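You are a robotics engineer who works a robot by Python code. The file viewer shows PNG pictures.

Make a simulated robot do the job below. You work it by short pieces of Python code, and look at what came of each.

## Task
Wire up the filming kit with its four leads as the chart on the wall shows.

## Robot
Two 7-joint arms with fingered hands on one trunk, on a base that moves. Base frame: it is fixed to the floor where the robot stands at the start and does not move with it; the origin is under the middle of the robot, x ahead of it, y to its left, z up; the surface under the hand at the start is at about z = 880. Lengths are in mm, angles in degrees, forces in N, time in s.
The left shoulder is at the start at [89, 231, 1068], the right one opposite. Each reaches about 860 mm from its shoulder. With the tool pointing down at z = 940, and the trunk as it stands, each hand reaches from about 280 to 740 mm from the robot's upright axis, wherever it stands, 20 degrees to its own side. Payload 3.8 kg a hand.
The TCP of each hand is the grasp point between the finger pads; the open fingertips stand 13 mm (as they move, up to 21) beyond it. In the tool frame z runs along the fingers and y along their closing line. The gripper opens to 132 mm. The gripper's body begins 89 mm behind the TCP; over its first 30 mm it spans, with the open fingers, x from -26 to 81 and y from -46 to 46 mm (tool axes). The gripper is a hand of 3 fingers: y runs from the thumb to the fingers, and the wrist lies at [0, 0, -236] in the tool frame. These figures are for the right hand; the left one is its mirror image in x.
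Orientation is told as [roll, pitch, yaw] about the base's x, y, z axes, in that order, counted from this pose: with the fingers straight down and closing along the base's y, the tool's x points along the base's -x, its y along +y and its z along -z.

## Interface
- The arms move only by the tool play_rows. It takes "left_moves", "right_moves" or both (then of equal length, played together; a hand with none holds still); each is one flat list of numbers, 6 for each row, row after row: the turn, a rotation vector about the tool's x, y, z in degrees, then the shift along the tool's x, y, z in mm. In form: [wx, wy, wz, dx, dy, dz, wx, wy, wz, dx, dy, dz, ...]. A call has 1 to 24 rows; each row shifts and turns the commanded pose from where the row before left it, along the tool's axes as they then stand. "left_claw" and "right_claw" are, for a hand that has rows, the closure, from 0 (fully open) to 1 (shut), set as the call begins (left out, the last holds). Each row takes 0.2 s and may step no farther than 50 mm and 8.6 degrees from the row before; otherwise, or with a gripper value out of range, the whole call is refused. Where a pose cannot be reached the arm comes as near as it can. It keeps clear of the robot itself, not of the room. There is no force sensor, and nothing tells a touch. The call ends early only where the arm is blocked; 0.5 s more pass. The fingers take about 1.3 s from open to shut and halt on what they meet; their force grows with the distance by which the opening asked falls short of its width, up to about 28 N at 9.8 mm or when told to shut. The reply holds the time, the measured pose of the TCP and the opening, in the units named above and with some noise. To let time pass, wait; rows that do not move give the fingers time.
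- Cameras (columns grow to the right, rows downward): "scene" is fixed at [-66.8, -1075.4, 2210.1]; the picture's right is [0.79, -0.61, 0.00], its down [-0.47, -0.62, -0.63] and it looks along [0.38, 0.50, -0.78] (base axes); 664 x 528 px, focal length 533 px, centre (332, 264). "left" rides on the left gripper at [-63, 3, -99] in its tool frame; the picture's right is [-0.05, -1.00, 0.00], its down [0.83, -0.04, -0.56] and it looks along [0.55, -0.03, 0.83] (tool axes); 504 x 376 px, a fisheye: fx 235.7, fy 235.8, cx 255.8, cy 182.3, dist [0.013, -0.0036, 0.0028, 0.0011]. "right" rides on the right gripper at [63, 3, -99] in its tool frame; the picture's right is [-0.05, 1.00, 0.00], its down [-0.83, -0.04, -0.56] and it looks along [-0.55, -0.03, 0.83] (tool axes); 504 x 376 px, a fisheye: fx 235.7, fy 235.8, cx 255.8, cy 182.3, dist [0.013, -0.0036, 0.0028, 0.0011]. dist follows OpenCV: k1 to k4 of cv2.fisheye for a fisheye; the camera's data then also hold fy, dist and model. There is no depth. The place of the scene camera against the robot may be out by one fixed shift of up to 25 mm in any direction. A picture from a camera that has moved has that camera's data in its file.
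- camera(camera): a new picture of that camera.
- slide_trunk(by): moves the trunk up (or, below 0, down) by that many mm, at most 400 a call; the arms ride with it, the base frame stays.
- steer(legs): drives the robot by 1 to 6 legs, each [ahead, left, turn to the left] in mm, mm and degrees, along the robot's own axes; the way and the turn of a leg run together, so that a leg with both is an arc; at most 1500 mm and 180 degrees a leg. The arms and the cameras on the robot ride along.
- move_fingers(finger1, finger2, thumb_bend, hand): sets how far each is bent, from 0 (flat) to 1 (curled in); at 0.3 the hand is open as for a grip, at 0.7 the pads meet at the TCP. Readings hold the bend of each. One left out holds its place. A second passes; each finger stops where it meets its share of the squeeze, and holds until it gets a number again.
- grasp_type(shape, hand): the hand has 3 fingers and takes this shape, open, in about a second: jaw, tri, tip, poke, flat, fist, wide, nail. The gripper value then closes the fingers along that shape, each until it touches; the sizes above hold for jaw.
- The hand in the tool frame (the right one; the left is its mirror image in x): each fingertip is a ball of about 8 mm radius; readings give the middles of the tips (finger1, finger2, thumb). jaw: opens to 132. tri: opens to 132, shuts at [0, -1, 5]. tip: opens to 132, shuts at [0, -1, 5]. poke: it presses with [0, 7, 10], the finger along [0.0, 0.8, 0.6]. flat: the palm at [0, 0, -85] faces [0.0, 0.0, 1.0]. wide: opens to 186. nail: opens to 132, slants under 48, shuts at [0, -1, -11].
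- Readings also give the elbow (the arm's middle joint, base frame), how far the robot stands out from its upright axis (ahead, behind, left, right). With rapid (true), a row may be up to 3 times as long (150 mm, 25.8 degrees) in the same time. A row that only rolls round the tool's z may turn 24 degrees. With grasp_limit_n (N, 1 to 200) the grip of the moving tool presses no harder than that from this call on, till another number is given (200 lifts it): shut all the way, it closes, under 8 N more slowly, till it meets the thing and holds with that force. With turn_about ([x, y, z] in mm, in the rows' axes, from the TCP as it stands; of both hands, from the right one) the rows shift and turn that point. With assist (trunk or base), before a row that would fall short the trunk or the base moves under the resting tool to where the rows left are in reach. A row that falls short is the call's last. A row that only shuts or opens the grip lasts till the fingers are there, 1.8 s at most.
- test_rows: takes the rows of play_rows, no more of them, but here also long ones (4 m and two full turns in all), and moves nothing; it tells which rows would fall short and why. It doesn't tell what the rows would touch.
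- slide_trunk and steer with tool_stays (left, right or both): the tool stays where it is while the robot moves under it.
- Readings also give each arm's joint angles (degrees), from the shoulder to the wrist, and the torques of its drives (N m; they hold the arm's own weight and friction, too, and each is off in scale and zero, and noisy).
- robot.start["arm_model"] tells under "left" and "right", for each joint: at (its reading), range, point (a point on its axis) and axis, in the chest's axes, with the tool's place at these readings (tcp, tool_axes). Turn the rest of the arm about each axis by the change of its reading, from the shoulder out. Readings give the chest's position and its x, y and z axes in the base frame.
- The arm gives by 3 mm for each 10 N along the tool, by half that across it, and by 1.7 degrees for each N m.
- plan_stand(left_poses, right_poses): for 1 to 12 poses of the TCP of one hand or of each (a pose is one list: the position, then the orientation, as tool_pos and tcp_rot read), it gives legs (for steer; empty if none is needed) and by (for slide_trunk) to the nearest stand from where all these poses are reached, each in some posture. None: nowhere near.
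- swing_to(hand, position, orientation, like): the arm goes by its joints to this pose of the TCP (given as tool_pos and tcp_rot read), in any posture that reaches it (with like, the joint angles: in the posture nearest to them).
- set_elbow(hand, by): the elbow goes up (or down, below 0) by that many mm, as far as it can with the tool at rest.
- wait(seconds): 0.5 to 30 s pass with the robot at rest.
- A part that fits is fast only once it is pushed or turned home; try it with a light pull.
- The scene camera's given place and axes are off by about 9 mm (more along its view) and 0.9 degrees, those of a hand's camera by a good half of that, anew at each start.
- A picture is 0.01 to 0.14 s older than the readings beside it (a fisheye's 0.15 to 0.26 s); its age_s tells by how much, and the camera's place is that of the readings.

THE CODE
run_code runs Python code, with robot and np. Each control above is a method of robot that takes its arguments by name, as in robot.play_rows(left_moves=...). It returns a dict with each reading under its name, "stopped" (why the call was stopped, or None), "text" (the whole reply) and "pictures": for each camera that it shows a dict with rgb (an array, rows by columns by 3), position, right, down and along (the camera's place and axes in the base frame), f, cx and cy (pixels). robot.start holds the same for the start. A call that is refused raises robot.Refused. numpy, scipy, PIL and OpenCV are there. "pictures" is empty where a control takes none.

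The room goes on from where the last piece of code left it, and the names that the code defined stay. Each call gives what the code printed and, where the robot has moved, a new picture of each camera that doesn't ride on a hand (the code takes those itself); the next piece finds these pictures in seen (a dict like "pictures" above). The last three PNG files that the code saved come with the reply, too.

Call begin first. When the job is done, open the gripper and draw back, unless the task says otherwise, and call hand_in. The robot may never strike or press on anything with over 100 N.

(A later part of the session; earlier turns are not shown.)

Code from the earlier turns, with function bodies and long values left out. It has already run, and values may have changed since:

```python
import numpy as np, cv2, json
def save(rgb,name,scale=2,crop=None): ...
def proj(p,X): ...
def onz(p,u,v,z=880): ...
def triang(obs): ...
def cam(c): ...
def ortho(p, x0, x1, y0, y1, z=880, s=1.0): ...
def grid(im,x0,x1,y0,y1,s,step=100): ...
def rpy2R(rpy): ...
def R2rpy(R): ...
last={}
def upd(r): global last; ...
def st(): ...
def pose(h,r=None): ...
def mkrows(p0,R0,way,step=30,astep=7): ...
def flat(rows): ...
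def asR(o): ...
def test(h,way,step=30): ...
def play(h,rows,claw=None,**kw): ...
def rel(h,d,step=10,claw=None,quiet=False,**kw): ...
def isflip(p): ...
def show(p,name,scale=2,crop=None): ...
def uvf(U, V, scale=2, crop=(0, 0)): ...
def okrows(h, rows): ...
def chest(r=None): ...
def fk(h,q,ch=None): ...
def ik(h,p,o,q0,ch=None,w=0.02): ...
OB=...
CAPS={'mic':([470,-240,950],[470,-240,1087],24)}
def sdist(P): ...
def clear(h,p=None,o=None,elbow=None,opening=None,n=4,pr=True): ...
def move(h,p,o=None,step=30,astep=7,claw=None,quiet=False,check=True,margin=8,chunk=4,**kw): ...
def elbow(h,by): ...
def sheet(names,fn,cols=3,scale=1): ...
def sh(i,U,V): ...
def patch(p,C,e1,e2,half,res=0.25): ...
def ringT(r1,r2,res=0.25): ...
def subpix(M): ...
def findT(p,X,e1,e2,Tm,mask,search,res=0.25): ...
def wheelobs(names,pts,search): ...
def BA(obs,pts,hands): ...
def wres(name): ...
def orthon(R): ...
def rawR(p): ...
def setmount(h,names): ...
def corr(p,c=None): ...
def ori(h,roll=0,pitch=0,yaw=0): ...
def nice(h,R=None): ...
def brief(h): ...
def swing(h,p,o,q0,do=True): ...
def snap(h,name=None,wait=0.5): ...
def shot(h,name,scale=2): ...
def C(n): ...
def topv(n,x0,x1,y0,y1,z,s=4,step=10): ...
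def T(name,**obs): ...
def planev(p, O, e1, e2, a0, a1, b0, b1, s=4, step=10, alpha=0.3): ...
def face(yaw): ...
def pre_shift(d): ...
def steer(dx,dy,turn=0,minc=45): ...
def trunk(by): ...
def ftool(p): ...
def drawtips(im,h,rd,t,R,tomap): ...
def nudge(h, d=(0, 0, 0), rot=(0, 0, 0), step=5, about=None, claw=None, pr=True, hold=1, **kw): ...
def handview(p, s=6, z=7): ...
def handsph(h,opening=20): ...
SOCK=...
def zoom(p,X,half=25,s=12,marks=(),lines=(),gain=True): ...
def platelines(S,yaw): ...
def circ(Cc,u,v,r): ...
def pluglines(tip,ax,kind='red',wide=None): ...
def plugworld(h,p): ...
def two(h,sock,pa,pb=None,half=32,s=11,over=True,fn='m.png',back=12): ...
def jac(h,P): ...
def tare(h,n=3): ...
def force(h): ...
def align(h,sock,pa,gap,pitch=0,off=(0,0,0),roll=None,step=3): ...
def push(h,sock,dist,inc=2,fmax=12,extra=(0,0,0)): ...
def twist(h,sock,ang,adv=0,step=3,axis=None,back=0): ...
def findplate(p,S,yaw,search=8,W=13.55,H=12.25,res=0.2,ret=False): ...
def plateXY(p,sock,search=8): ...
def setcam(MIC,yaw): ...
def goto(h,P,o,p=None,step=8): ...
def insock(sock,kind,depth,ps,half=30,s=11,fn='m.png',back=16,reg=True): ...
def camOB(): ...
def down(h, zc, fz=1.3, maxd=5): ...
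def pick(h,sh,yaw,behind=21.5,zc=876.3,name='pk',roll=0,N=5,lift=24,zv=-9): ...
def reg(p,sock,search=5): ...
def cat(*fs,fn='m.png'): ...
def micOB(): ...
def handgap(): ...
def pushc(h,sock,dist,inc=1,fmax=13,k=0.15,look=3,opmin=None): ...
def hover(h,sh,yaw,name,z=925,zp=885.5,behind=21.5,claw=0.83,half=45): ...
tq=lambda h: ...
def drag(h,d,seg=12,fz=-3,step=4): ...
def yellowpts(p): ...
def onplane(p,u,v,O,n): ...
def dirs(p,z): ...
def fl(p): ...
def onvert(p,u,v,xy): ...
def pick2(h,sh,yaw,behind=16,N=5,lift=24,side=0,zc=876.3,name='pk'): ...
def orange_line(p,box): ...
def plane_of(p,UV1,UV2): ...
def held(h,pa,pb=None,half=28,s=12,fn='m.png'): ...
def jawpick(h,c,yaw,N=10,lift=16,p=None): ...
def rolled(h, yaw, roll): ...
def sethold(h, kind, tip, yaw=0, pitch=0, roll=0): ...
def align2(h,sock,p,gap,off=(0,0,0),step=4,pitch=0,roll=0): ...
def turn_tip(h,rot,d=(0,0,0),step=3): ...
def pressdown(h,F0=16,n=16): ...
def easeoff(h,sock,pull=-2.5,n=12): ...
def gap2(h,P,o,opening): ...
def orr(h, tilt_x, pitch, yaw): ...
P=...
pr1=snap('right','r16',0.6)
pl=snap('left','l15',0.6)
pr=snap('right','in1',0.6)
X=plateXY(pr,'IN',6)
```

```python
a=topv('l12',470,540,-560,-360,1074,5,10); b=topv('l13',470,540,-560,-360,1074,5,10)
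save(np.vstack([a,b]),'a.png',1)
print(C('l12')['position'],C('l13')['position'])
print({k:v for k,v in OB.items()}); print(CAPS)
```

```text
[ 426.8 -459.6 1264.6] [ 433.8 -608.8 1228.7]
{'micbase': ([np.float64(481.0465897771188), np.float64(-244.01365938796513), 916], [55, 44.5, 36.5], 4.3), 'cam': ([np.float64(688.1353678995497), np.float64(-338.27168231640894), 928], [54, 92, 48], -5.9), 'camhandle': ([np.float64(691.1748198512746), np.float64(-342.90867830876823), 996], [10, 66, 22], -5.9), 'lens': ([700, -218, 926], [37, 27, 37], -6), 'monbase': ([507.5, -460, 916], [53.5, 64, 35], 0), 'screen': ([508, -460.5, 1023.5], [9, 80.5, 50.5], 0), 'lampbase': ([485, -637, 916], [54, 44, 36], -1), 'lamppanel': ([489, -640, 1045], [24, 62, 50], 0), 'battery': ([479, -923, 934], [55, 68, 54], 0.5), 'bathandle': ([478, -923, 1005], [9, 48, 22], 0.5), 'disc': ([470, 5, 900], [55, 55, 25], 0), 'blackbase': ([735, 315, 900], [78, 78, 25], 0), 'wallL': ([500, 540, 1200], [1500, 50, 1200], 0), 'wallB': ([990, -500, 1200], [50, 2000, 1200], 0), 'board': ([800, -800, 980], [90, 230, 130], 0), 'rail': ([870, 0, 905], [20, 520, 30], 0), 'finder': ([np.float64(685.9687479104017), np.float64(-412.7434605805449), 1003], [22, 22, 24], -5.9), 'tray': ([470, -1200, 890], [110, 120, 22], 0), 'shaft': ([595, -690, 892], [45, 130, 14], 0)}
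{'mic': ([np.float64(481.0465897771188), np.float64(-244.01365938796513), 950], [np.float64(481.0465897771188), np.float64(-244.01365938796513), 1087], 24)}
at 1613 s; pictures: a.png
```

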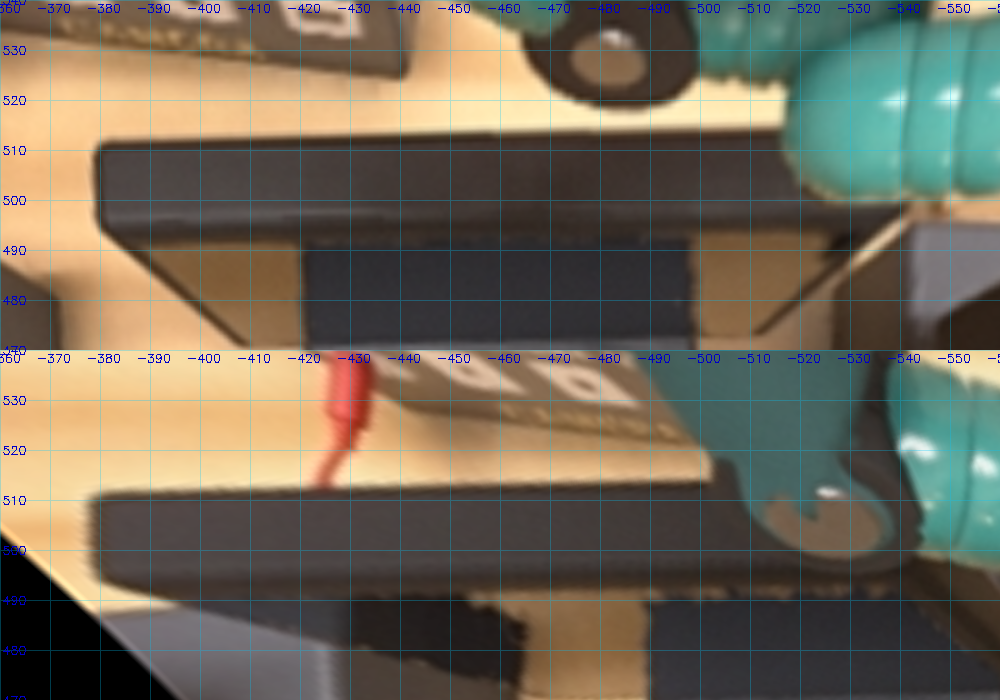

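```python
OB['screen']=([505.5,-460.5,1023.5],[10.5,81,50.5],1)
SOCK['IN']=(np.array([453.0,-431.8,923.8]),1.0)
move('right',(360,-450,1040),ori('right',0,-20,0),step=20)
move('right',(290,-700,1130),ori('right',0,0,10),step=30)
print({k:v for k,v in last.items() if 'base' in k or 'chest' in k or 'stand' in k})
```

```text
right pos [360.5, -450.2, 1038.7] ori [  0.2 -20.    0.2] open 71.7 q [144.8, 31.2, -92.8, 106.3, 103.3, -73.4, 13.1] elb [287.1, -738.2, 1347.4] t 1614.7
 clear [(111, ('tip', 'monbase')), (113, ('tip', 'screen')), (117, ('fing', 'screen'))]
right pos [289.1, -699.5, 1130.7] ori [-0.1  0.2  9.9] open 71.7 q [141.7, 78.2, -82.4, 123.9, 129.9, -94.2, -22.6] elb [200.5, -982.6, 1330.2] t 1617.1
 clear [(166, ('tip', 'lamppanel')), (171, ('fing', 'lamppanel')), (194, ('hbox', 'lamppanel'))]
{'stands out': [373.0, 280.0, 611.0, 512.0], 'chest position': [-17.3, -538.9, 1134.5], 'chest axes': [[0.946, 0.0082, -0.3241], [-0.0086, 1.0, 0.0001], [0.3241, 0.0027, 0.946]]}
at 1617 s; pictures: scene
```

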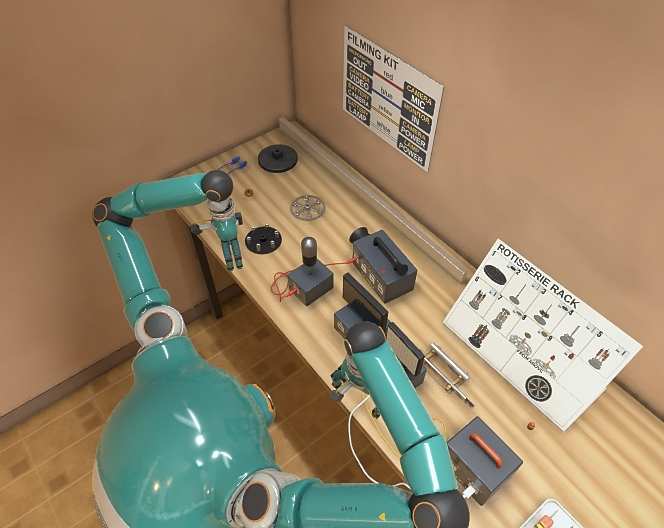

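```python
move('left',(400,-330,1200),ori('left',0,0,-10),step=30)
print(last['stands out'])
steer(0,400); print(last['stands out']); clear('left'); clear('right')
```

```text
left pos [399.5, -331.1, 1200.3] ori [  0.4  -0.1 -10.3] open 71.3 q [137.8, 71.8, -79.5, 93.0, 122.1, -109.4, -44.2] elb [225.7, -117.4, 1323.1] t 1618.9
 clear [(107, ('tip', 'mic')), (115, ('fing', 'mic')), (143, ('tip', 'screen'))]
[489.0, 280.0, 489.0, 511.0]
shift clearance [(100, ('tip', 'mic')), (160, ('tip', 'mic'))]
base [-39.0, -140.4, 0.5]
left pos [397.9, 65.9, 1200.3] ori [  0.2  -0.2 -10.5] open 71.3 q [137.8, 72.0, -79.4, 93.2, 122.1, -109.3, -44.2] elb [223.6, 282.3, 1326.3] t 1623.0
right pos [287.1, -303.1, 1131.4] ori [-0.2  0.1  9.7] open 71.7 q [142.9, 78.1, -83.5, 123.8, 130.2, -94.0, -22.7] elb [195.9, -583.6, 1327.7] t 1623.0
[489.0, 280.0, 489.0, 512.0]
 clear [(156, ('upper', 'wallL')), (160, ('forearm', 'wallL')), (259, ('fing', 'mic')), (262, ('tip', 'mic'))]
 clear [(162, ('tip', 'mic')), (167, ('fing', 'mic')), (195, ('hbox', 'mic')), (201, ('fing', 'screen'))]
at 1623 s; pictures: scene
```

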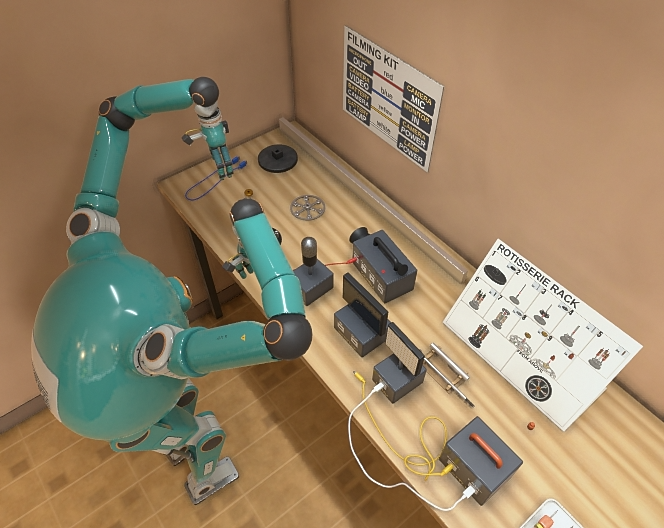

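```python
upd(robot.grasp_type(shape='jaw',hand='left'))
nudge('left',claw=0.6,grasp_limit_n=200,hold=5,pr=False)
move('left',(520,220,1080),ori('left',0,0,10),step=25)
move('left',(590,350,980),ori('left',0,0,13),step=20)
pl=snap('left','b1',0.6)
save(pl['rgb'][::-1,::-1].copy(),'a.png',2); save(topv('b1',540,670,320,460,890,7,10),'b.png',1)
```

```text
left pos [521.3, 221.1, 1077.9] ori [ 0.  -0.1 10. ] open 52.7 q [120.3, 74.5, -86.1, 71.3, 107.2, -99.3, -57.0] elb [239.3, 305.6, 1258.3] t 1630.4
 clear [(132, ('upper', 'wallL')), (136, ('forearm', 'wallL')), (186, ('tip', 'disc'))]
left pos [587.5, 349.6, 980.6] ori [-0.1  0.  12.8] open 52.7 q [107.9, 52.2, -88.6, 9.7, 104.3, -95.4, -96.6] elb [318.2, 224.7, 1179.5] t 1633.9
 clear [(64, ('tip', 'blackbase')), (73, ('fing', 'blackbase')), (76, ('fing', 'wallL'))]
at 1635 s; pictures: scene, a.png, b.png
```

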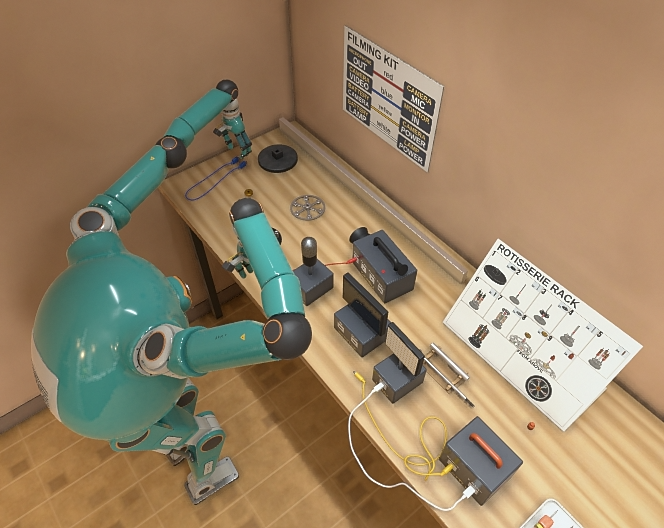

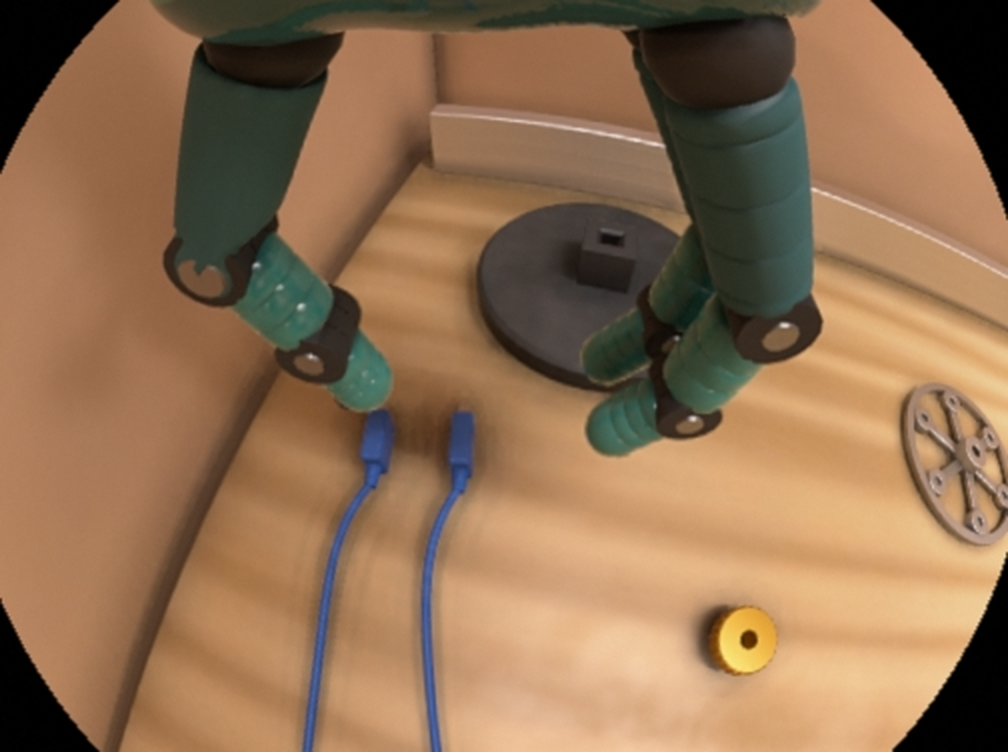

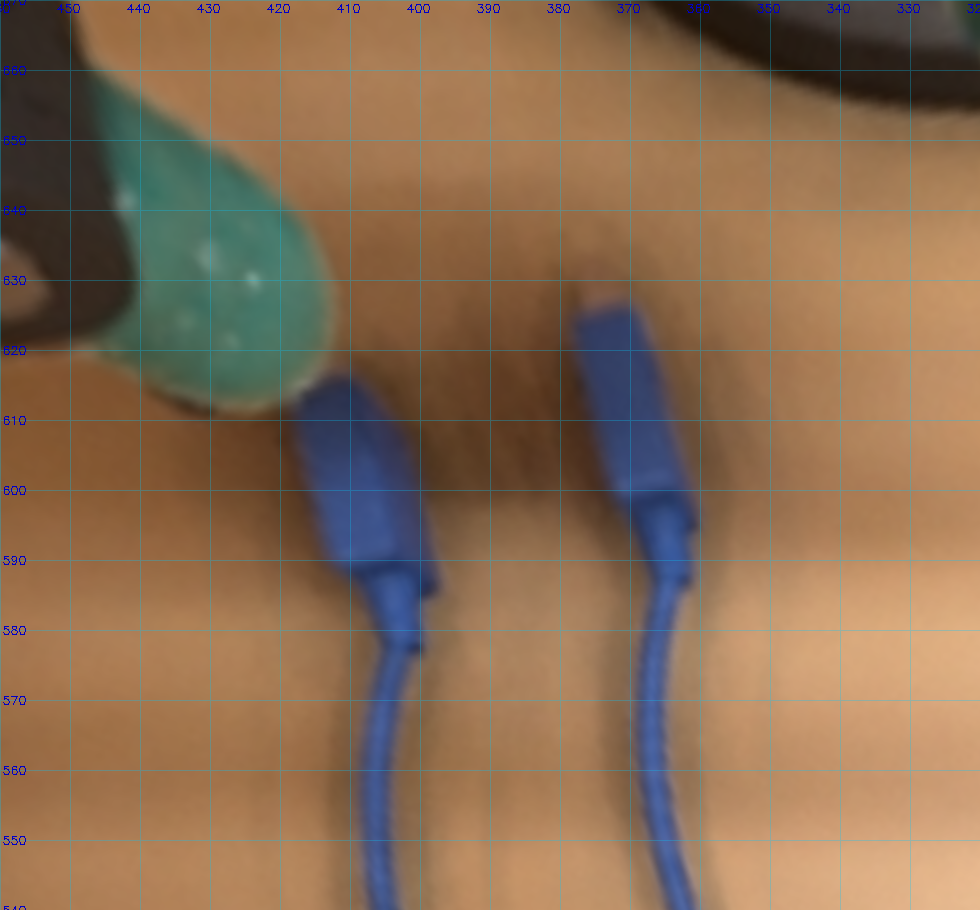

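```python
r=upd(robot.steer(legs=[[35,60,0]],tool_stays='left')); print(r['robot x, y, heading'],r.get('stopped')); brief('left'); clear('left'); clear('right')
nudge('left',claw=0.8,grasp_limit_n=200,hold=5,pr=False)
move('left',(606,368,935),ori('left',0,0,12),step=15)
pl=snap('left','b2',0.6)
save(topv('b2',560,660,330,440,900,8,5),'b.png',1); print(ftool(pl)[0])
```

```text
[-39.1, -136.5, 0.3] None
left pos [589.8, 347.8, 981.6] ori [ 0.   0.  12.8] open 52.7 q [108.3, 47.9, -85.0, 1.1, 100.1, -96.6, -100.7] elb [330.3, 204.9, 1178.4] t 1636.7
 clear [(63, ('tip', 'blackbase')), (73, ('fing', 'blackbase')), (78, ('fing', 'wallL')), (92, ('tip', 'wallL'))]
 clear [(161, ('tip', 'mic')), (166, ('fing', 'mic')), (193, ('hbox', 'mic')), (200, ('fing', 'screen'))]
Traceback (most recent call last):
  File "code243", line 3, in <module>
    move('left',(606,368,935),ori('left',0,0,12),step=15)
    ~~~~^^^^^^^^^^^^^^^^^^^^^^^^^^^^^^^^^^^^^^^^^^^^^^^^^
  File "code15", line 7, in move
    if not ok: raise RuntimeError('not in reach: '+t)
               ^^^^^^^^^^^^^^^^^^^^^^^^^^^^^^^^^^^^^^
RuntimeError: not in reach: left hand would fall short: row 1 (row 1: the arm is stretched; short by 42.0 mm and 0.0 degrees; no clear posture reaches the last pose from here; it does with the base 100.0 mm ahead and 0.0 to the left; it does with the tool turned by [25.0, -16.0, 0.0] degrees about the base axes; with assist the robot looks for a place from which the rows are in reach)
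left fingertips at the last pose, as now bent (base frame): [[599.0, 345.0, 930.0], [622.0, 350.0, 930.0], [601.0, 390.0, 931.0]]
at 1639 s; pictures: scene
```

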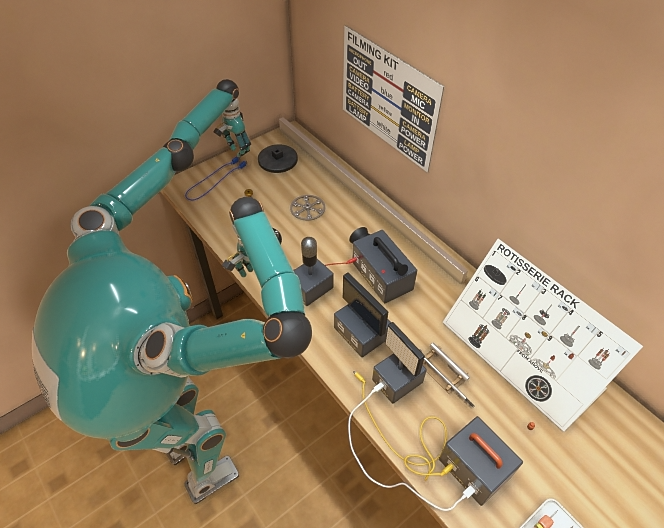

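```python
move('left',(540,280,1000),ori('left',0,0,12),step=15)
steer(50,65); print(last['stands out'])
print(test('left',[((606,368,935),ori('left',0,0,12)),((608,368.6,890),ori('left',0,0,12))]))
```

```text
Traceback (most recent call last):
  File "code244", line 1, in <module>
    move('left',(540,280,1000),ori('left',0,0,12),step=15)
    ~~~~^^^^^^^^^^^^^^^^^^^^^^^^^^^^^^^^^^^^^^^^^^^^^^^^^^
  File "code15", line 7, in move
    if not ok: raise RuntimeError('not in reach: '+t)
               ^^^^^^^^^^^^^^^^^^^^^^^^^^^^^^^^^^^^^^
RuntimeError: not in reach: left hand would fall short: row 1 (row 1: joint 4 at its end (1 is at the shoulder); short by 86.0 mm and 0.0 degrees; another posture of the arm reaches the last pose; with assist the robot looks for a place from which the rows are in reach)
left fingertips at the last pose, as now bent (base frame): [[532.0, 257.0, 995.0], [556.0, 262.0, 995.0], [535.0, 302.0, 996.0]]
at 1639 s; pictures: scene
```

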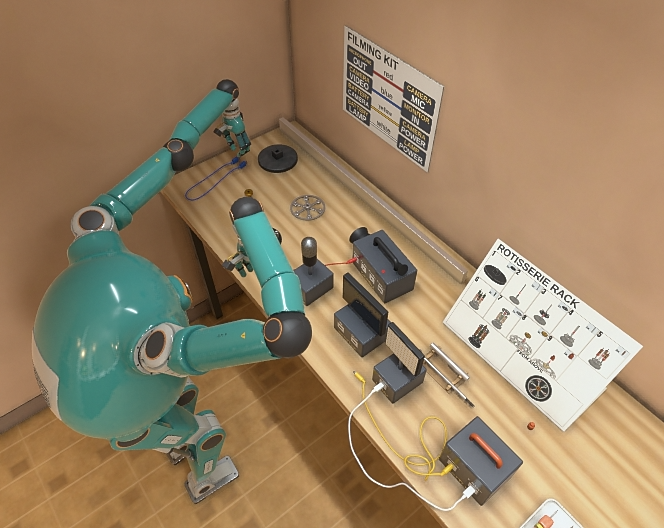

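```python
print(last['left_tcp_rot'])
r=upd(robot.swing_to(hand='left',position=[521,221,1078],orientation=list(last['left_tcp_rot']),like=[120.3,74.5,-86.1,71.3,107.2,-99.3,-57.0]))
print(r.get('stopped')); brief('left'); clear('left'); print(last['stands out'])
```

```text
[0.0, 0.0, -167.2]
None
left pos [522.4, 220.9, 1078.6] ori [ 0.   0.  12.7] open 27.6 q [117.4, 74.1, -82.9, 71.9, 105.9, -99.9, -53.2] elb [242.3, 313.2, 1257.4] t 1641.7
 clear [(125, ('upper', 'wallL')), (129, ('forearm', 'wallL')), (185, ('tip', 'blackbase')), (194, ('tip', 'disc'))]
[610.0, 280.0, 518.0, 511.0]
at 1642 s; pictures: scene
```

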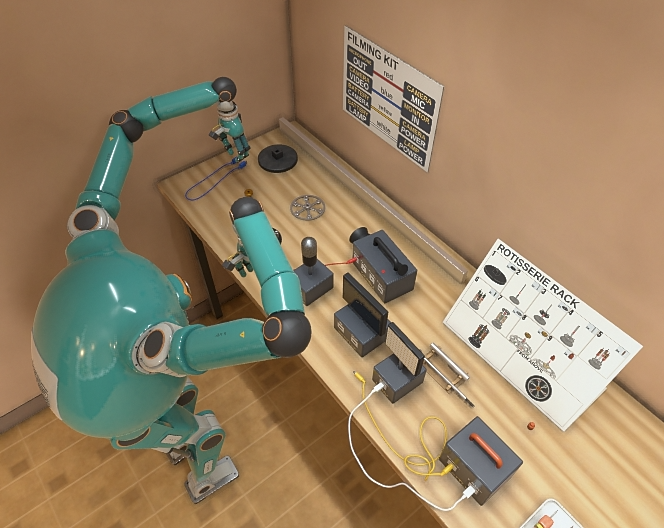

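```python
steer(70,40); print(last['stands out']); clear('left'); clear('right')
print(test('left',[((606,368,935),ori('left',0,0,12)),((608,368.6,890),ori('left',0,0,12))])[:300])
move('left',(606,368,935),ori('left',0,0,12),step=15)
pl=snap('left','b2',0.6)
save(topv('b2',560,660,330,440,900,8,5),'b.png',1); print(ftool(pl)[0])
```

```text
shift clearance [(85, ('upper', 'wallL')), (96, ('tip', 'mic'))]
base [31.2, -97.4, 0.3]
left pos [590.6, 260.2, 1078.9] ori [ 0.   0.  12.7] open 27.6 q [117.4, 74.0, -82.9, 71.8, 105.9, -100.0, -53.3] elb [315.1, 353.4, 1258.1] t 1643.4
right pos [356.4, -259.7, 1131.8] ori [-0.2  0.   9.7] open 71.7 q [141.6, 78.0, -83.6, 124.0, 129.6, -93.5, -22.9] elb [266.8, -539.1, 1332.4] t 1643.4
[609.0, 280.0, 517.0, 512.0]
 clear [(85, ('upper', 'wallL')), (89, ('forearm', 'wallL')), (150, ('tip', 'blackbase')), (164, ('fing', 'blackbase'))]
 clear [(98, ('tip', 'mic')), (109, ('fing', 'mic')), (148, ('hbox', 'mic')), (149, ('fing', 'screen'))]
every row is in reach
left fingertips at the last pose, as now bent (base frame): [[600.0, 346.0, 884.0], [624.0, 351.0, 884.0], [603.0, 391.0, 885.0]]
left pos [604.7, 368.7, 934.4] ori [-0.   0.1 12.3] open 27.6 q [101.1, 76.1, -86.4, 62.4, 104.2, -84.2, -70.5] elb [307.0, 377.7, 1193.5] t 1648.1
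 clear [(28, ('tip', 'blackbase')), (30, ('fing', 'blackbase')), (60, ('upper', 'wallL'))]
[604.7 368.4 934.4]
at 1649 s; pictures: scene, b.png
```

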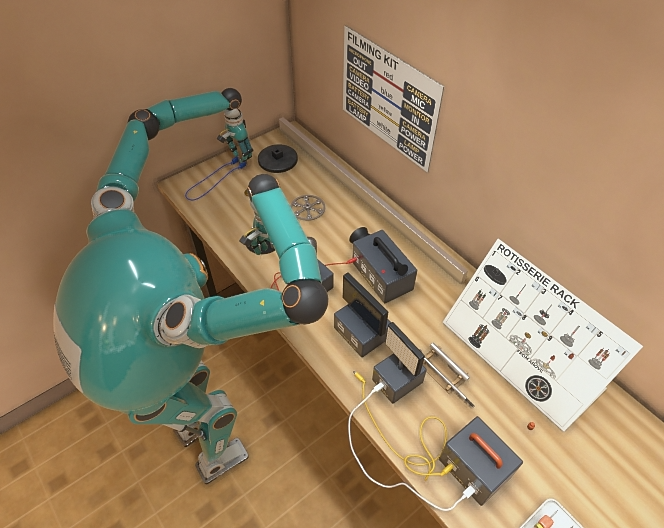

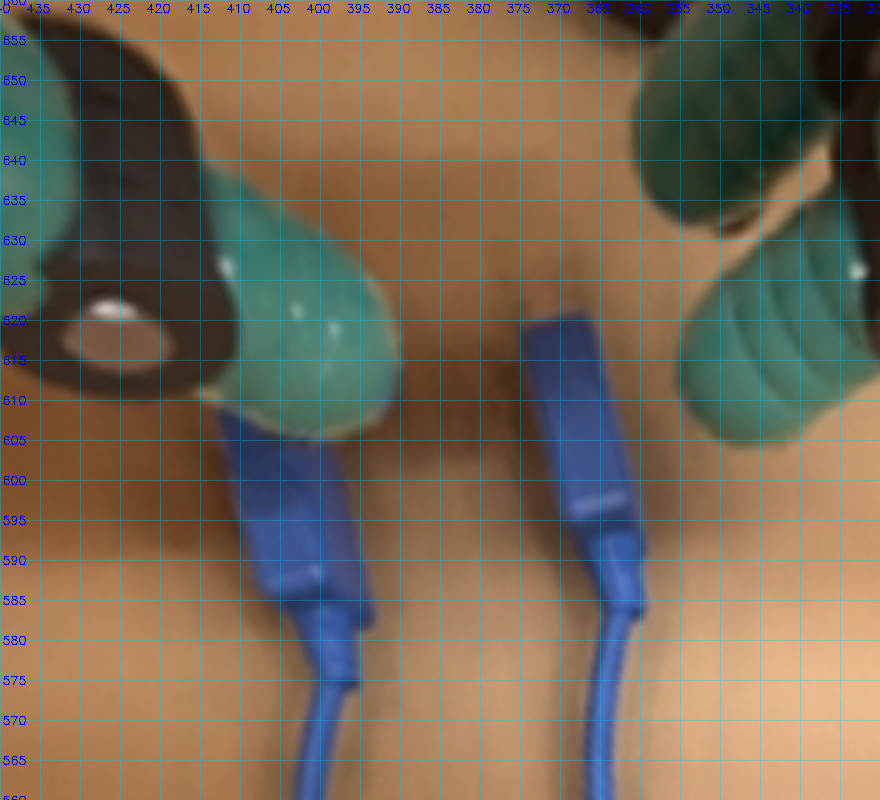

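```python
nudge('left',claw=0.82,hold=4,pr=False)
jawpick('left',(607.5,367.8),13,N=12,lift=20,p=pl)
clear('left')
```

```text
touch [607.7, 367.6, 894.8] [-0.2 -0.1 -1.3]
left [608.5, 367.9, 894.7] [ 0.1 -0.5 12.8] op 6.7 tq [14.57, 6.56, 5.54, -1.8, 0.05, 0.04, -0.03] tips [[-11.6, 10.9, 5.0], [11.9, 11.8, 4.7], [0.4, -11.4, 4.1]]
left [607.2, 366.3, 914.2] [ 0.1 -0.5 12.9] op 6.7 tq [14.52, 5.65, 5.49, -1.95, 0.04, 0.0, -0.03] tips [[-11.6, 10.9, 5.0], [11.9, 11.8, 4.7], [0.4, -11.4, 4.1]]
 clear [(23, ('fing', 'blackbase')), (25, ('tip', 'blackbase')), (61, ('upper', 'wallL')), (65, ('forearm', 'wallL'))]
at 1660 s; pictures: scene, m.png
```

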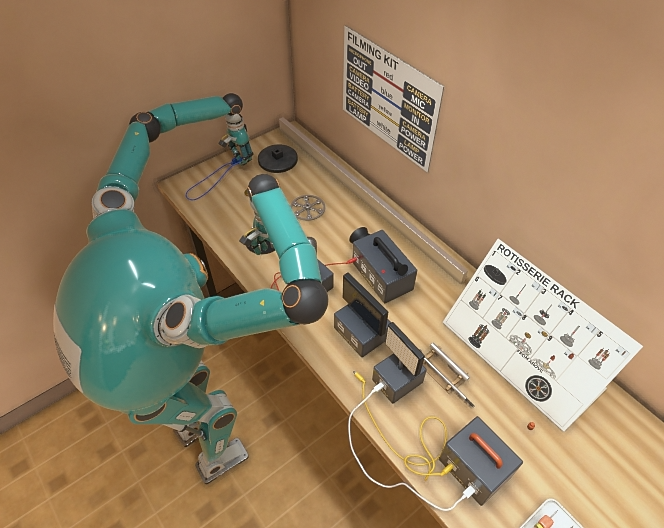

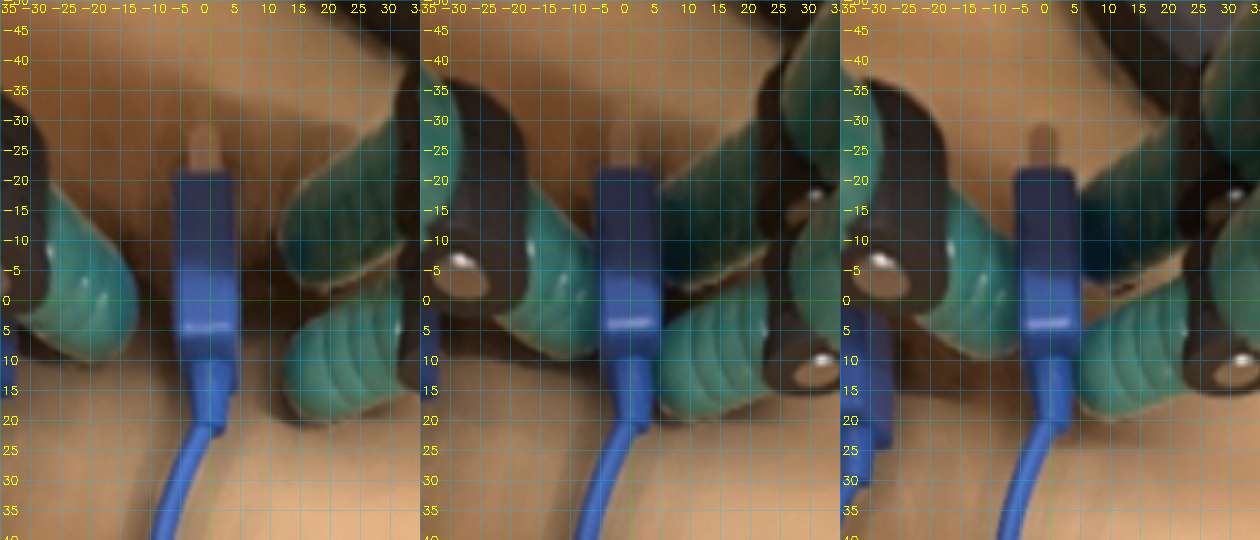

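```python
move('left',(600,362,1000),ori('left',0,-10,13),step=12)
move('left',(600,370,1120),ori('left',0,-30,13),step=15)
steer(-50,-60); clear('left')
print(test('left',[((510,300,1300),ori('left',0,-55,15)),((470,290,1450),ori('left',0,-72,15)),((450,260,1590),ori('left',0,-78,15))])[:400])
pl=snap('left','b3',0.6); save(pl['rgb'][::-1,::-1].copy(),'a.png',2)
```

```text
left pos [601.2, 363.7, 1000.8] ori [ 0.  -9.5 13. ] open 6.7 q [106.3, 85.2, -83.5, 76.6, 99.6, -82.2, -62.3] elb [268.6, 401.2, 1221.5] t 1663.3
 clear [(37, ('upper', 'wallL')), (41, ('forearm', 'wallL')), (76, ('fing', 'wallL'))]
left pos [598.9, 369.6, 1091.4] ori [  0.1 -25.4  13. ] open 6.8 q [114.3, 95.1, -81.3, 89.5, 93.1, -78.4, -56.4] elb [214.3, 424.0, 1247.2] t 1666.0
Traceback (most recent call last):
  File "code248", line 2, in <module>
    move('left',(600,370,1120),ori('left',0,-30,13),step=15)
    ~~~~^^^^^^^^^^^^^^^^^^^^^^^^^^^^^^^^^^^^^^^^^^^^^^^^^^^^
  File "code15", line 21, in move
    if b[0][0]<20 and b[0][0]<ac: brief(h);raise RuntimeError('arm near %s'%b[:2])
                                           ^^^^^^^^^^^^^^^^^^^^^^^^^^^^^^^^^^^^^^^
RuntimeError: arm near [(14, ('upper', 'wallL')), (18, ('forearm', 'wallL'))]
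at 1666 s; pictures: scene
```

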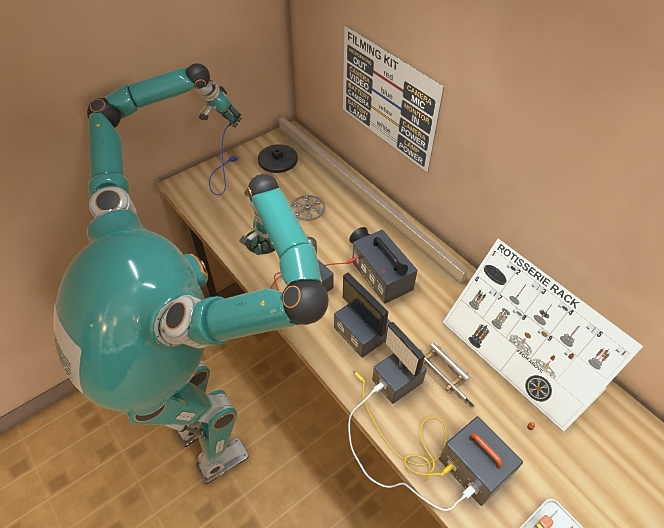

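```python
r=upd(robot.steer(legs=[[0,-40,0]])); print(r['robot x, y, heading'],r.get('stopped')); brief('left'); clear('left')
r=upd(robot.steer(legs=[[-40,-70,0]],tool_stays='left')); print(r['robot x, y, heading'],r.get('stopped')); brief('left'); clear('left')
print(test('left',[((540,310,1300),ori('left',0,-55,20)),((490,290,1450),ori('left',0,-72,25)),((450,260,1590),ori('left',0,-78,25))])[:400])
```

```text
[33.6, -138.9, 0.7] None
left pos [600.6, 323.6, 1093.1] ori [  0.5 -25.2  12.9] open 6.8 q [114.3, 95.0, -81.3, 89.5, 93.1, -78.5, -56.3] elb [218.3, 379.8, 1249.2] t 1667.1
 clear [(58, ('upper', 'wallL')), (62, ('forearm', 'wallL')), (119, ('fing', 'wallL')), (132, ('body', 'wallL'))]
[-7.8, -211.0, 0.3] None
left pos [601.1, 327.7, 1091.3] ori [  0.1 -25.3  13. ] open 6.8 q [111.3, 88.9, -80.1, 67.4, 95.2, -77.5, -72.9] elb [209.4, 294.5, 1237.8] t 1669.6
 clear [(115, ('fing', 'wallL')), (128, ('body', 'wallL')), (135, ('tip', 'wallL')), (137, ('forearm', 'wallL'))]
every row is in reach
left fingertips at the last pose, as now bent (base frame): [[457.0, 251.0, 1578.0], [461.0, 254.0, 1601.0], [449.0, 271.0, 1590.0]]
at 1670 s; pictures: scene
```

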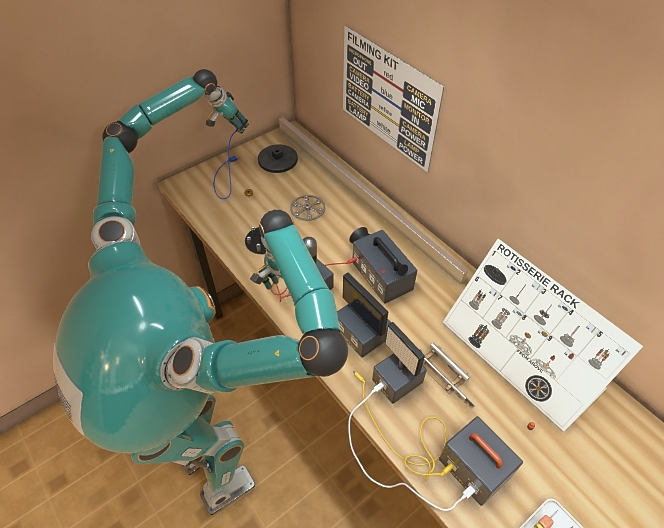

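```python
move('left',(540,320,1300),ori('left',0,-55,20),step=18)
s1=cam('scene')['rgb']
move('left',(490,310,1450),ori('left',0,-72,25),step=15)
s2=cam('scene')['rgb']
save(np.hstack([s[0:300,100:350] for s in (s1,s2)]),'a.png',3)
```

```text
left pos [539.6, 319.5, 1301.5] ori [ -0.4 -54.6  20.1] open 6.8 q [122.3, 103.9, -65.3, 91.6, 77.8, -79.9, -55.1] elb [125.8, 319.1, 1264.7] t 1674.0
 clear [(119, ('upper', 'wallL')), (123, ('forearm', 'wallL')), (132, ('fing', 'wallL'))]
left pos [488.9, 308.0, 1448.8] ori [ -0.2 -72.2  25.7] open 6.7 q [133.6, 100.2, -57.3, 92.5, 63.4, -88.6, -53.5] elb [131.4, 312.5, 1283.5] t 1677.5
 clear [(126, ('upper', 'wallL')), (130, ('forearm', 'wallL')), (152, ('fing', 'wallL'))]
at 1678 s; pictures: scene, a.png
```

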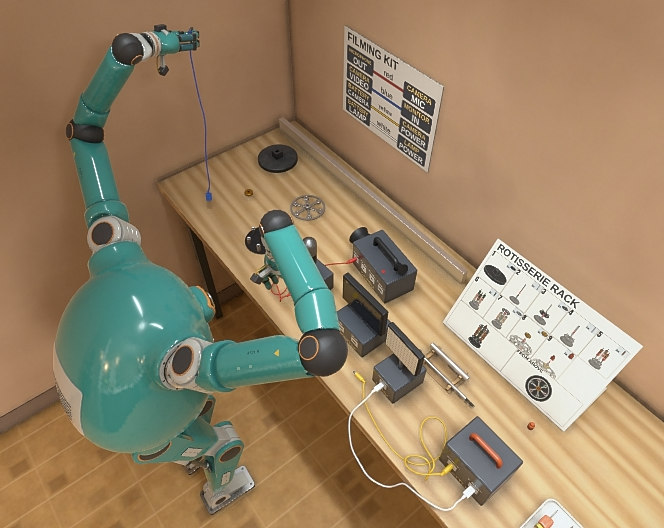

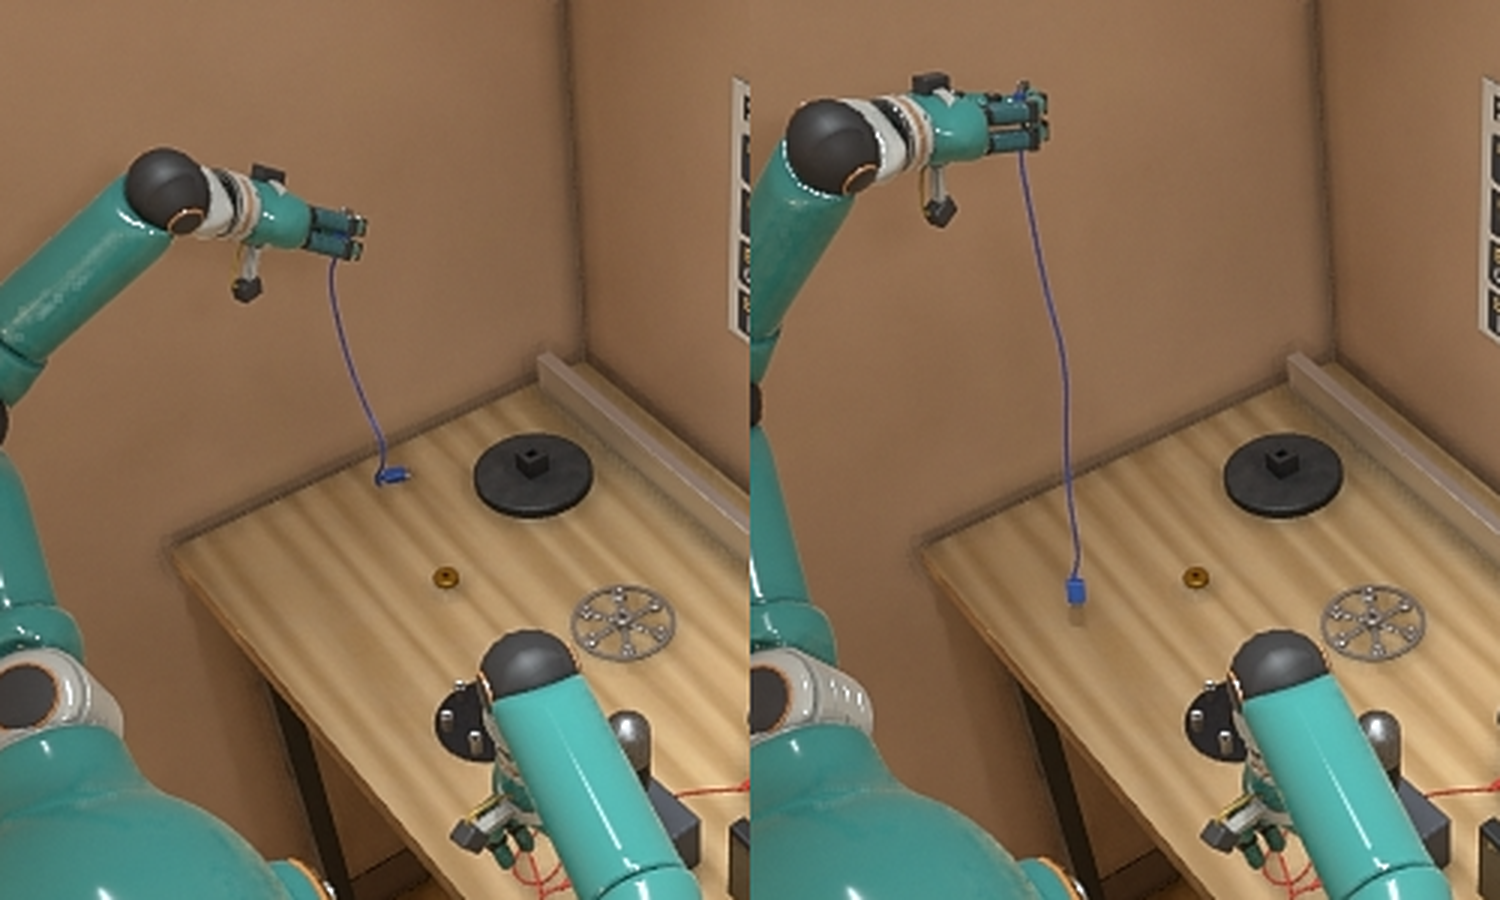

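```python
move('left',(420,200,1480),ori('left',0,-78,15),step=10)
move('right',(300,-200,1080),ori('right',0,-25,55),step=25)
move('right',(340,-60,985),ori('right',0,-45,80),step=20); handgap()
upd(robot.wait(seconds=3))
pr=snap('right','b4',0.6); save(pr['rgb'][::-1,::-1].copy(),'a.png',2)
pl=snap('left','b5'); save(pl['rgb'][::-1,::-1].copy(),'b.png',2)
```

```text
left pos [419.5, 202.0, 1479.7] ori [  2.4 -77.9  12.4] open 6.1 q [145.8, 100.9, -56.2, 107.2, 71.6, -94.9, -47.8] elb [119.5, 312.6, 1295.0] t 1683.9
 clear [(125, ('upper', 'wallL')), (129, ('forearm', 'wallL')), (248, ('fing', 'wallL'))]
right pos [300.0, -200.5, 1080.6] ori [  0.3 -25.   54.8] open 71.7 q [137.2, 60.6, -76.8, 137.5, 104.1, -64.1, -33.7] elb [293.3, -571.7, 1329.7] t 1686.2
 clear [(104, ('fing', 'mic')), (108, ('tip', 'mic')), (143, ('tip', 'micbase'))]
right pos [340.7, -59.5, 984.7] ori [ -0.6 -45.1  80.4] open 71.7 q [116.9, 43.2, -85.7, 126.3, 65.1, -38.8, -45.1] elb [367.9, -508.9, 1221.6] t 1688.5
 clear [(58, ('tip', 'disc')), (67, ('fing', 'disc')), (108, ('forearm', 'mic'))]
hand gap 416
at 1693 s; pictures: scene, a.png, b.png
```

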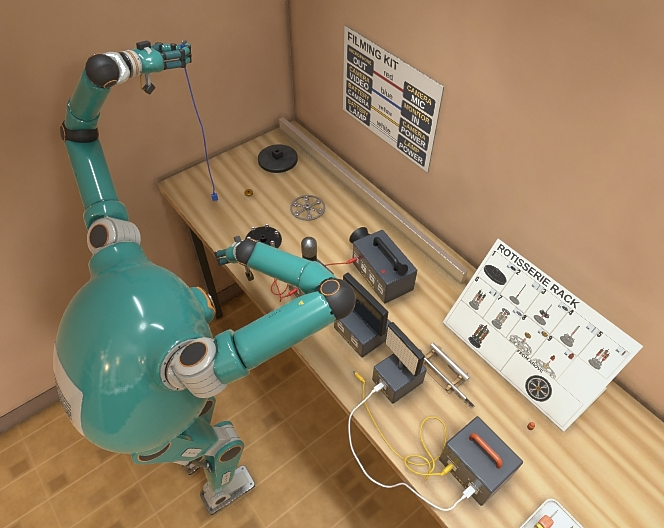

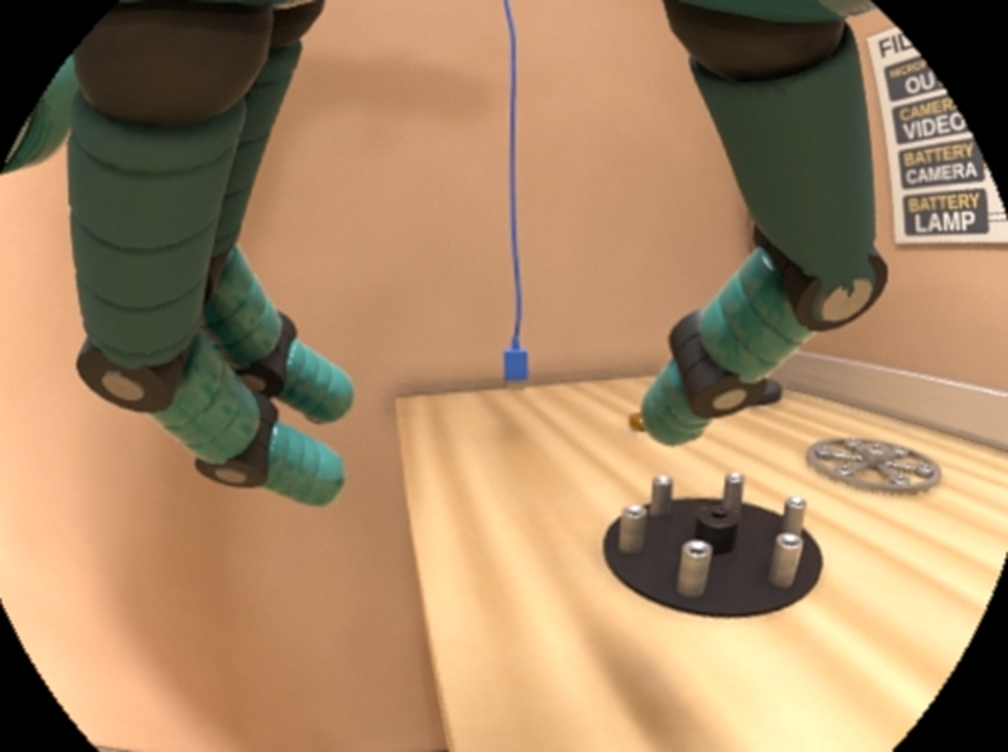

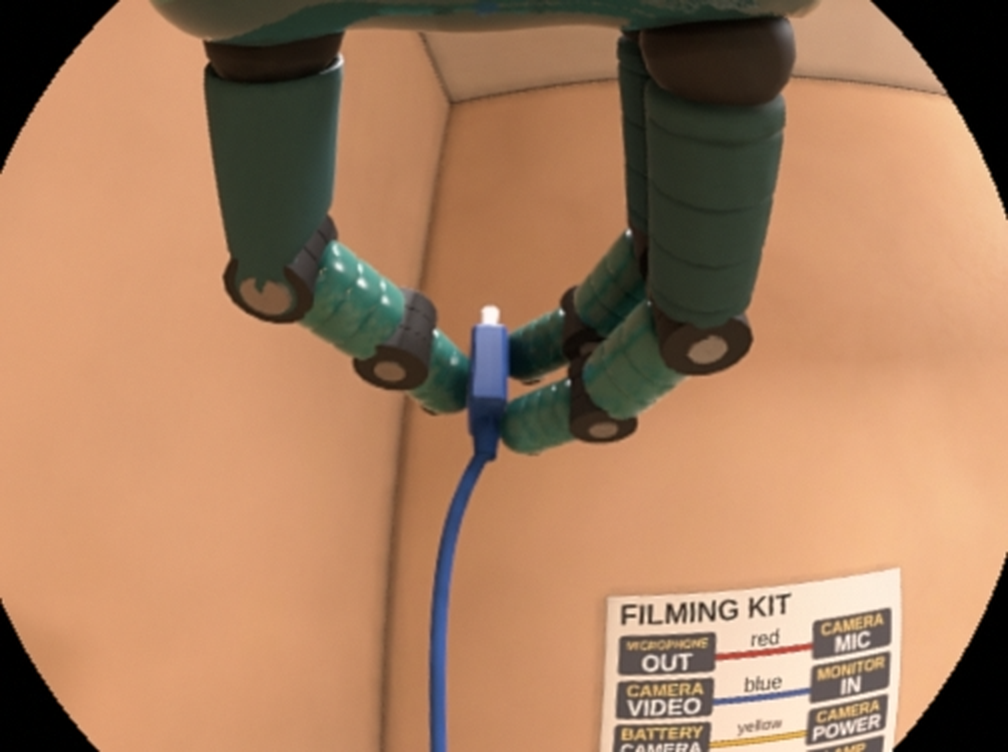

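```python
def bluemask(rgb):
    a=rgb.astype(int); return (a[...,2]-a[...,0]>25)&(a[...,2]-a[...,1]>20)
def blob(p,box=None,k=5):
    m=bluemask(p['rgb']).astype(np.uint8); m=cv2.morphologyEx(m,cv2.MORPH_OPEN,np.ones((k,k),np.uint8))
    n,lab,st,ce=cv2.connectedComponentsWithStats(m); return [(st[i].tolist(),ce[i].round(1).tolist()) for i in range(1,n)]
print(blob(pr)); sc=cam('scene'); print(blob(sc,k=4))
```

```text
[([241, 186, 11, 16, 161], [245.7, 193.5])]
[([213, 195, 5, 6, 28], [215.1, 197.4])]
at 1693 s; pictures: none, as the robot has not moved
```

```python
X,res=triang([(pr,245.7,193.5),(sc,215.1,197.4)]); print(X,res)
off=X-pose('left')[0]; print('offset',off)
move('right',(300,-140,985),ori('right',0,-45,72),step=20)
P=np.array([374,88,935.])-off
move('left',P,ori('left',0,-78,12),step=8)
upd(robot.wait(seconds=3))
pr=snap('right','b6',0.6); sc=cam('scene'); print(blob(pr),blob(sc,k=4))
save(pr['rgb'][::-1,::-1].copy(),'a.png',2)
```

```text
[413.3 198.8 957. ] [0.4 0.4]
offset [  -6.2   -2.9 -522.4]
STOPPED: stopped in row 1 (right hand): the arm was blocked; the commanded pose is now the measured one
right pos [305.5, -134.9, 987.4] ori [ -0.1 -45.1  73. ] open 71.7 q [64.7, 22.3, -33.8, 142.9, 54.9, -99.2, -64.7] elb [306.6, -493.3, 936.1] t 1696.4
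 clear [(80, ('fing', 'micbase')), (85, ('tip', 'micbase')), (95, ('upper', 'monbase'))]
Traceback (most recent call last):
  File "code253", line 3, in <module>
    move('right',(300,-140,985),ori('right',0,-45,72),step=20)
    ~~~~^^^^^^^^^^^^^^^^^^^^^^^^^^^^^^^^^^^^^^^^^^^^^^^^^^^^^^
  File "code15", line 24, in move
    if r.get('stopped') or e>8: raise RuntimeError('move ended off by %.1f: %s'%(e,r.get('stopped')))
                                ^^^^^^^^^^^^^^^^^^^^^^^^^^^^^^^^^^^^^^^^^^^^^^^^^^^^^^^^^^^^^^^^^^^^^
RuntimeError: move ended off by 7.9: stopped in row 1 (right hand): the arm was blocked; the commanded pose is now the measured one
at 1696 s; pictures: scene
```

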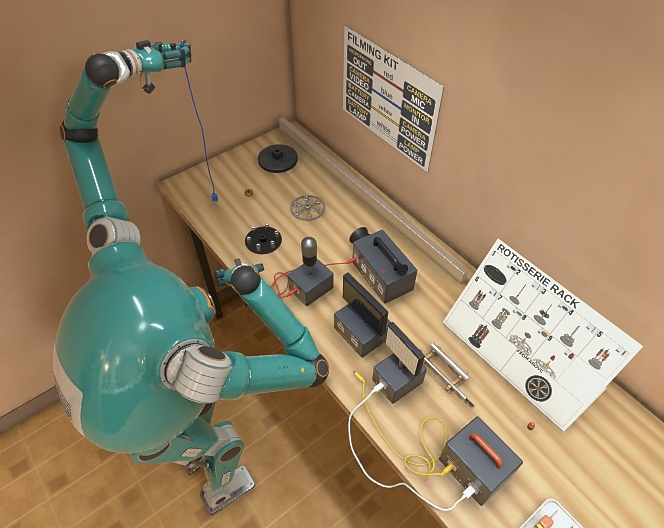

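```python
print(last['right_joint torques'])
r=upd(robot.steer(legs=[[-50,0,0]])); print(r['robot x, y, heading'],r.get('stopped')); brief('right')
r=upd(robot.set_elbow(hand='right',by=150)); print(r.get('stopped')); brief('right'); clear('right')
```

```text
[11.31, 1.93, 3.35, 2.05, -0.33, 0.62, 0.13]
[-59.3, -212.1, 0.2] None
right pos [256.6, -135.9, 986.4] ori [ -0.1 -45.1  72.9] open 71.7 q [64.7, 22.3, -33.9, 142.8, 54.8, -99.1, -64.7] elb [257.7, -493.1, 935.4] t 1699.4
None
right pos [254.8, -136.0, 988.2] ori [ -0.2 -45.1  72.9] open 71.7 q [85.5, 44.6, -54.7, 143.8, 59.7, -71.5, -47.2] elb [297.9, -567.7, 1073.7] t 1700.8
 clear [(115, ('upper', 'lamppanel')), (119, ('forearm', 'lamppanel')), (122, ('fing', 'micbase')), (126, ('tip', 'micbase'))]
at 1701 s; pictures: scene
```

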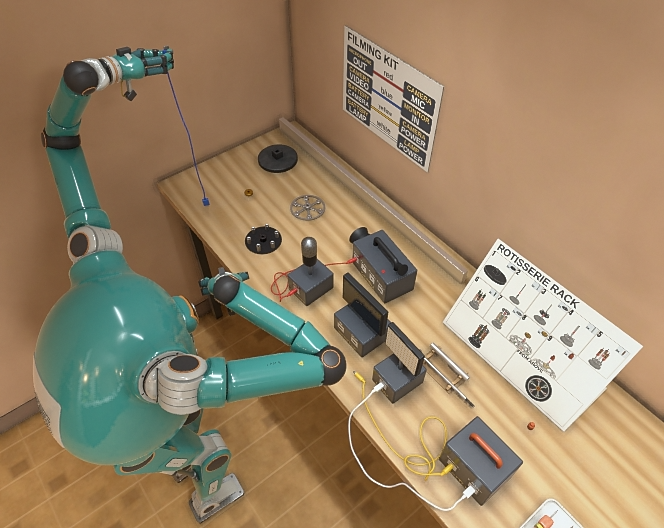

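```python
elbow('right',150)
P=np.array([374,88,935.])-off
move('left',P,ori('left',0,-78,12),step=8)
upd(robot.wait(seconds=4))
pr=snap('right','b6',0.6); sc=cam('scene'); print(blob(pr),blob(sc,k=4)); brief('right')
save(pr['rgb'][::-1,::-1].copy(),'a.png',2)
```

```text
right pos [254.9, -136.0, 987.9] ori [ -0.1 -45.1  72.9] open 71.7 q [85.4, 44.5, -54.6, 143.8, 59.8, -71.5, -47.3] elb [297.9, -567.7, 1073.7] t 1702.8
 clear [(115, ('upper', 'lamppanel')), (119, ('forearm', 'lamppanel')), (121, ('fing', 'micbase'))]
left pos [380.9, 89.1, 1458.1] ori [  0.8 -78.   11.4] open 6.7 q [145.4, 89.0, -55.4, 115.9, 69.5, -101.9, -31.2] elb [116.3, 276.5, 1325.7] t 1706.6
 clear [(162, ('upper', 'wallL')), (166, ('forearm', 'wallL')), (358, ('fing', 'wallL'))]
[([230, 170, 11, 17, 169], [234.8, 178.0])] [([219, 224, 5, 5, 25], [221.0, 226.0])]
right pos [254.9, -136.0, 987.9] ori [ -0.1 -45.1  72.9] open 71.7 q [85.4, 44.6, -54.6, 143.8, 59.8, -71.5, -47.3] elb [297.9, -567.7, 1073.7] t 1711.3
at 1711 s; pictures: scene, a.png
```

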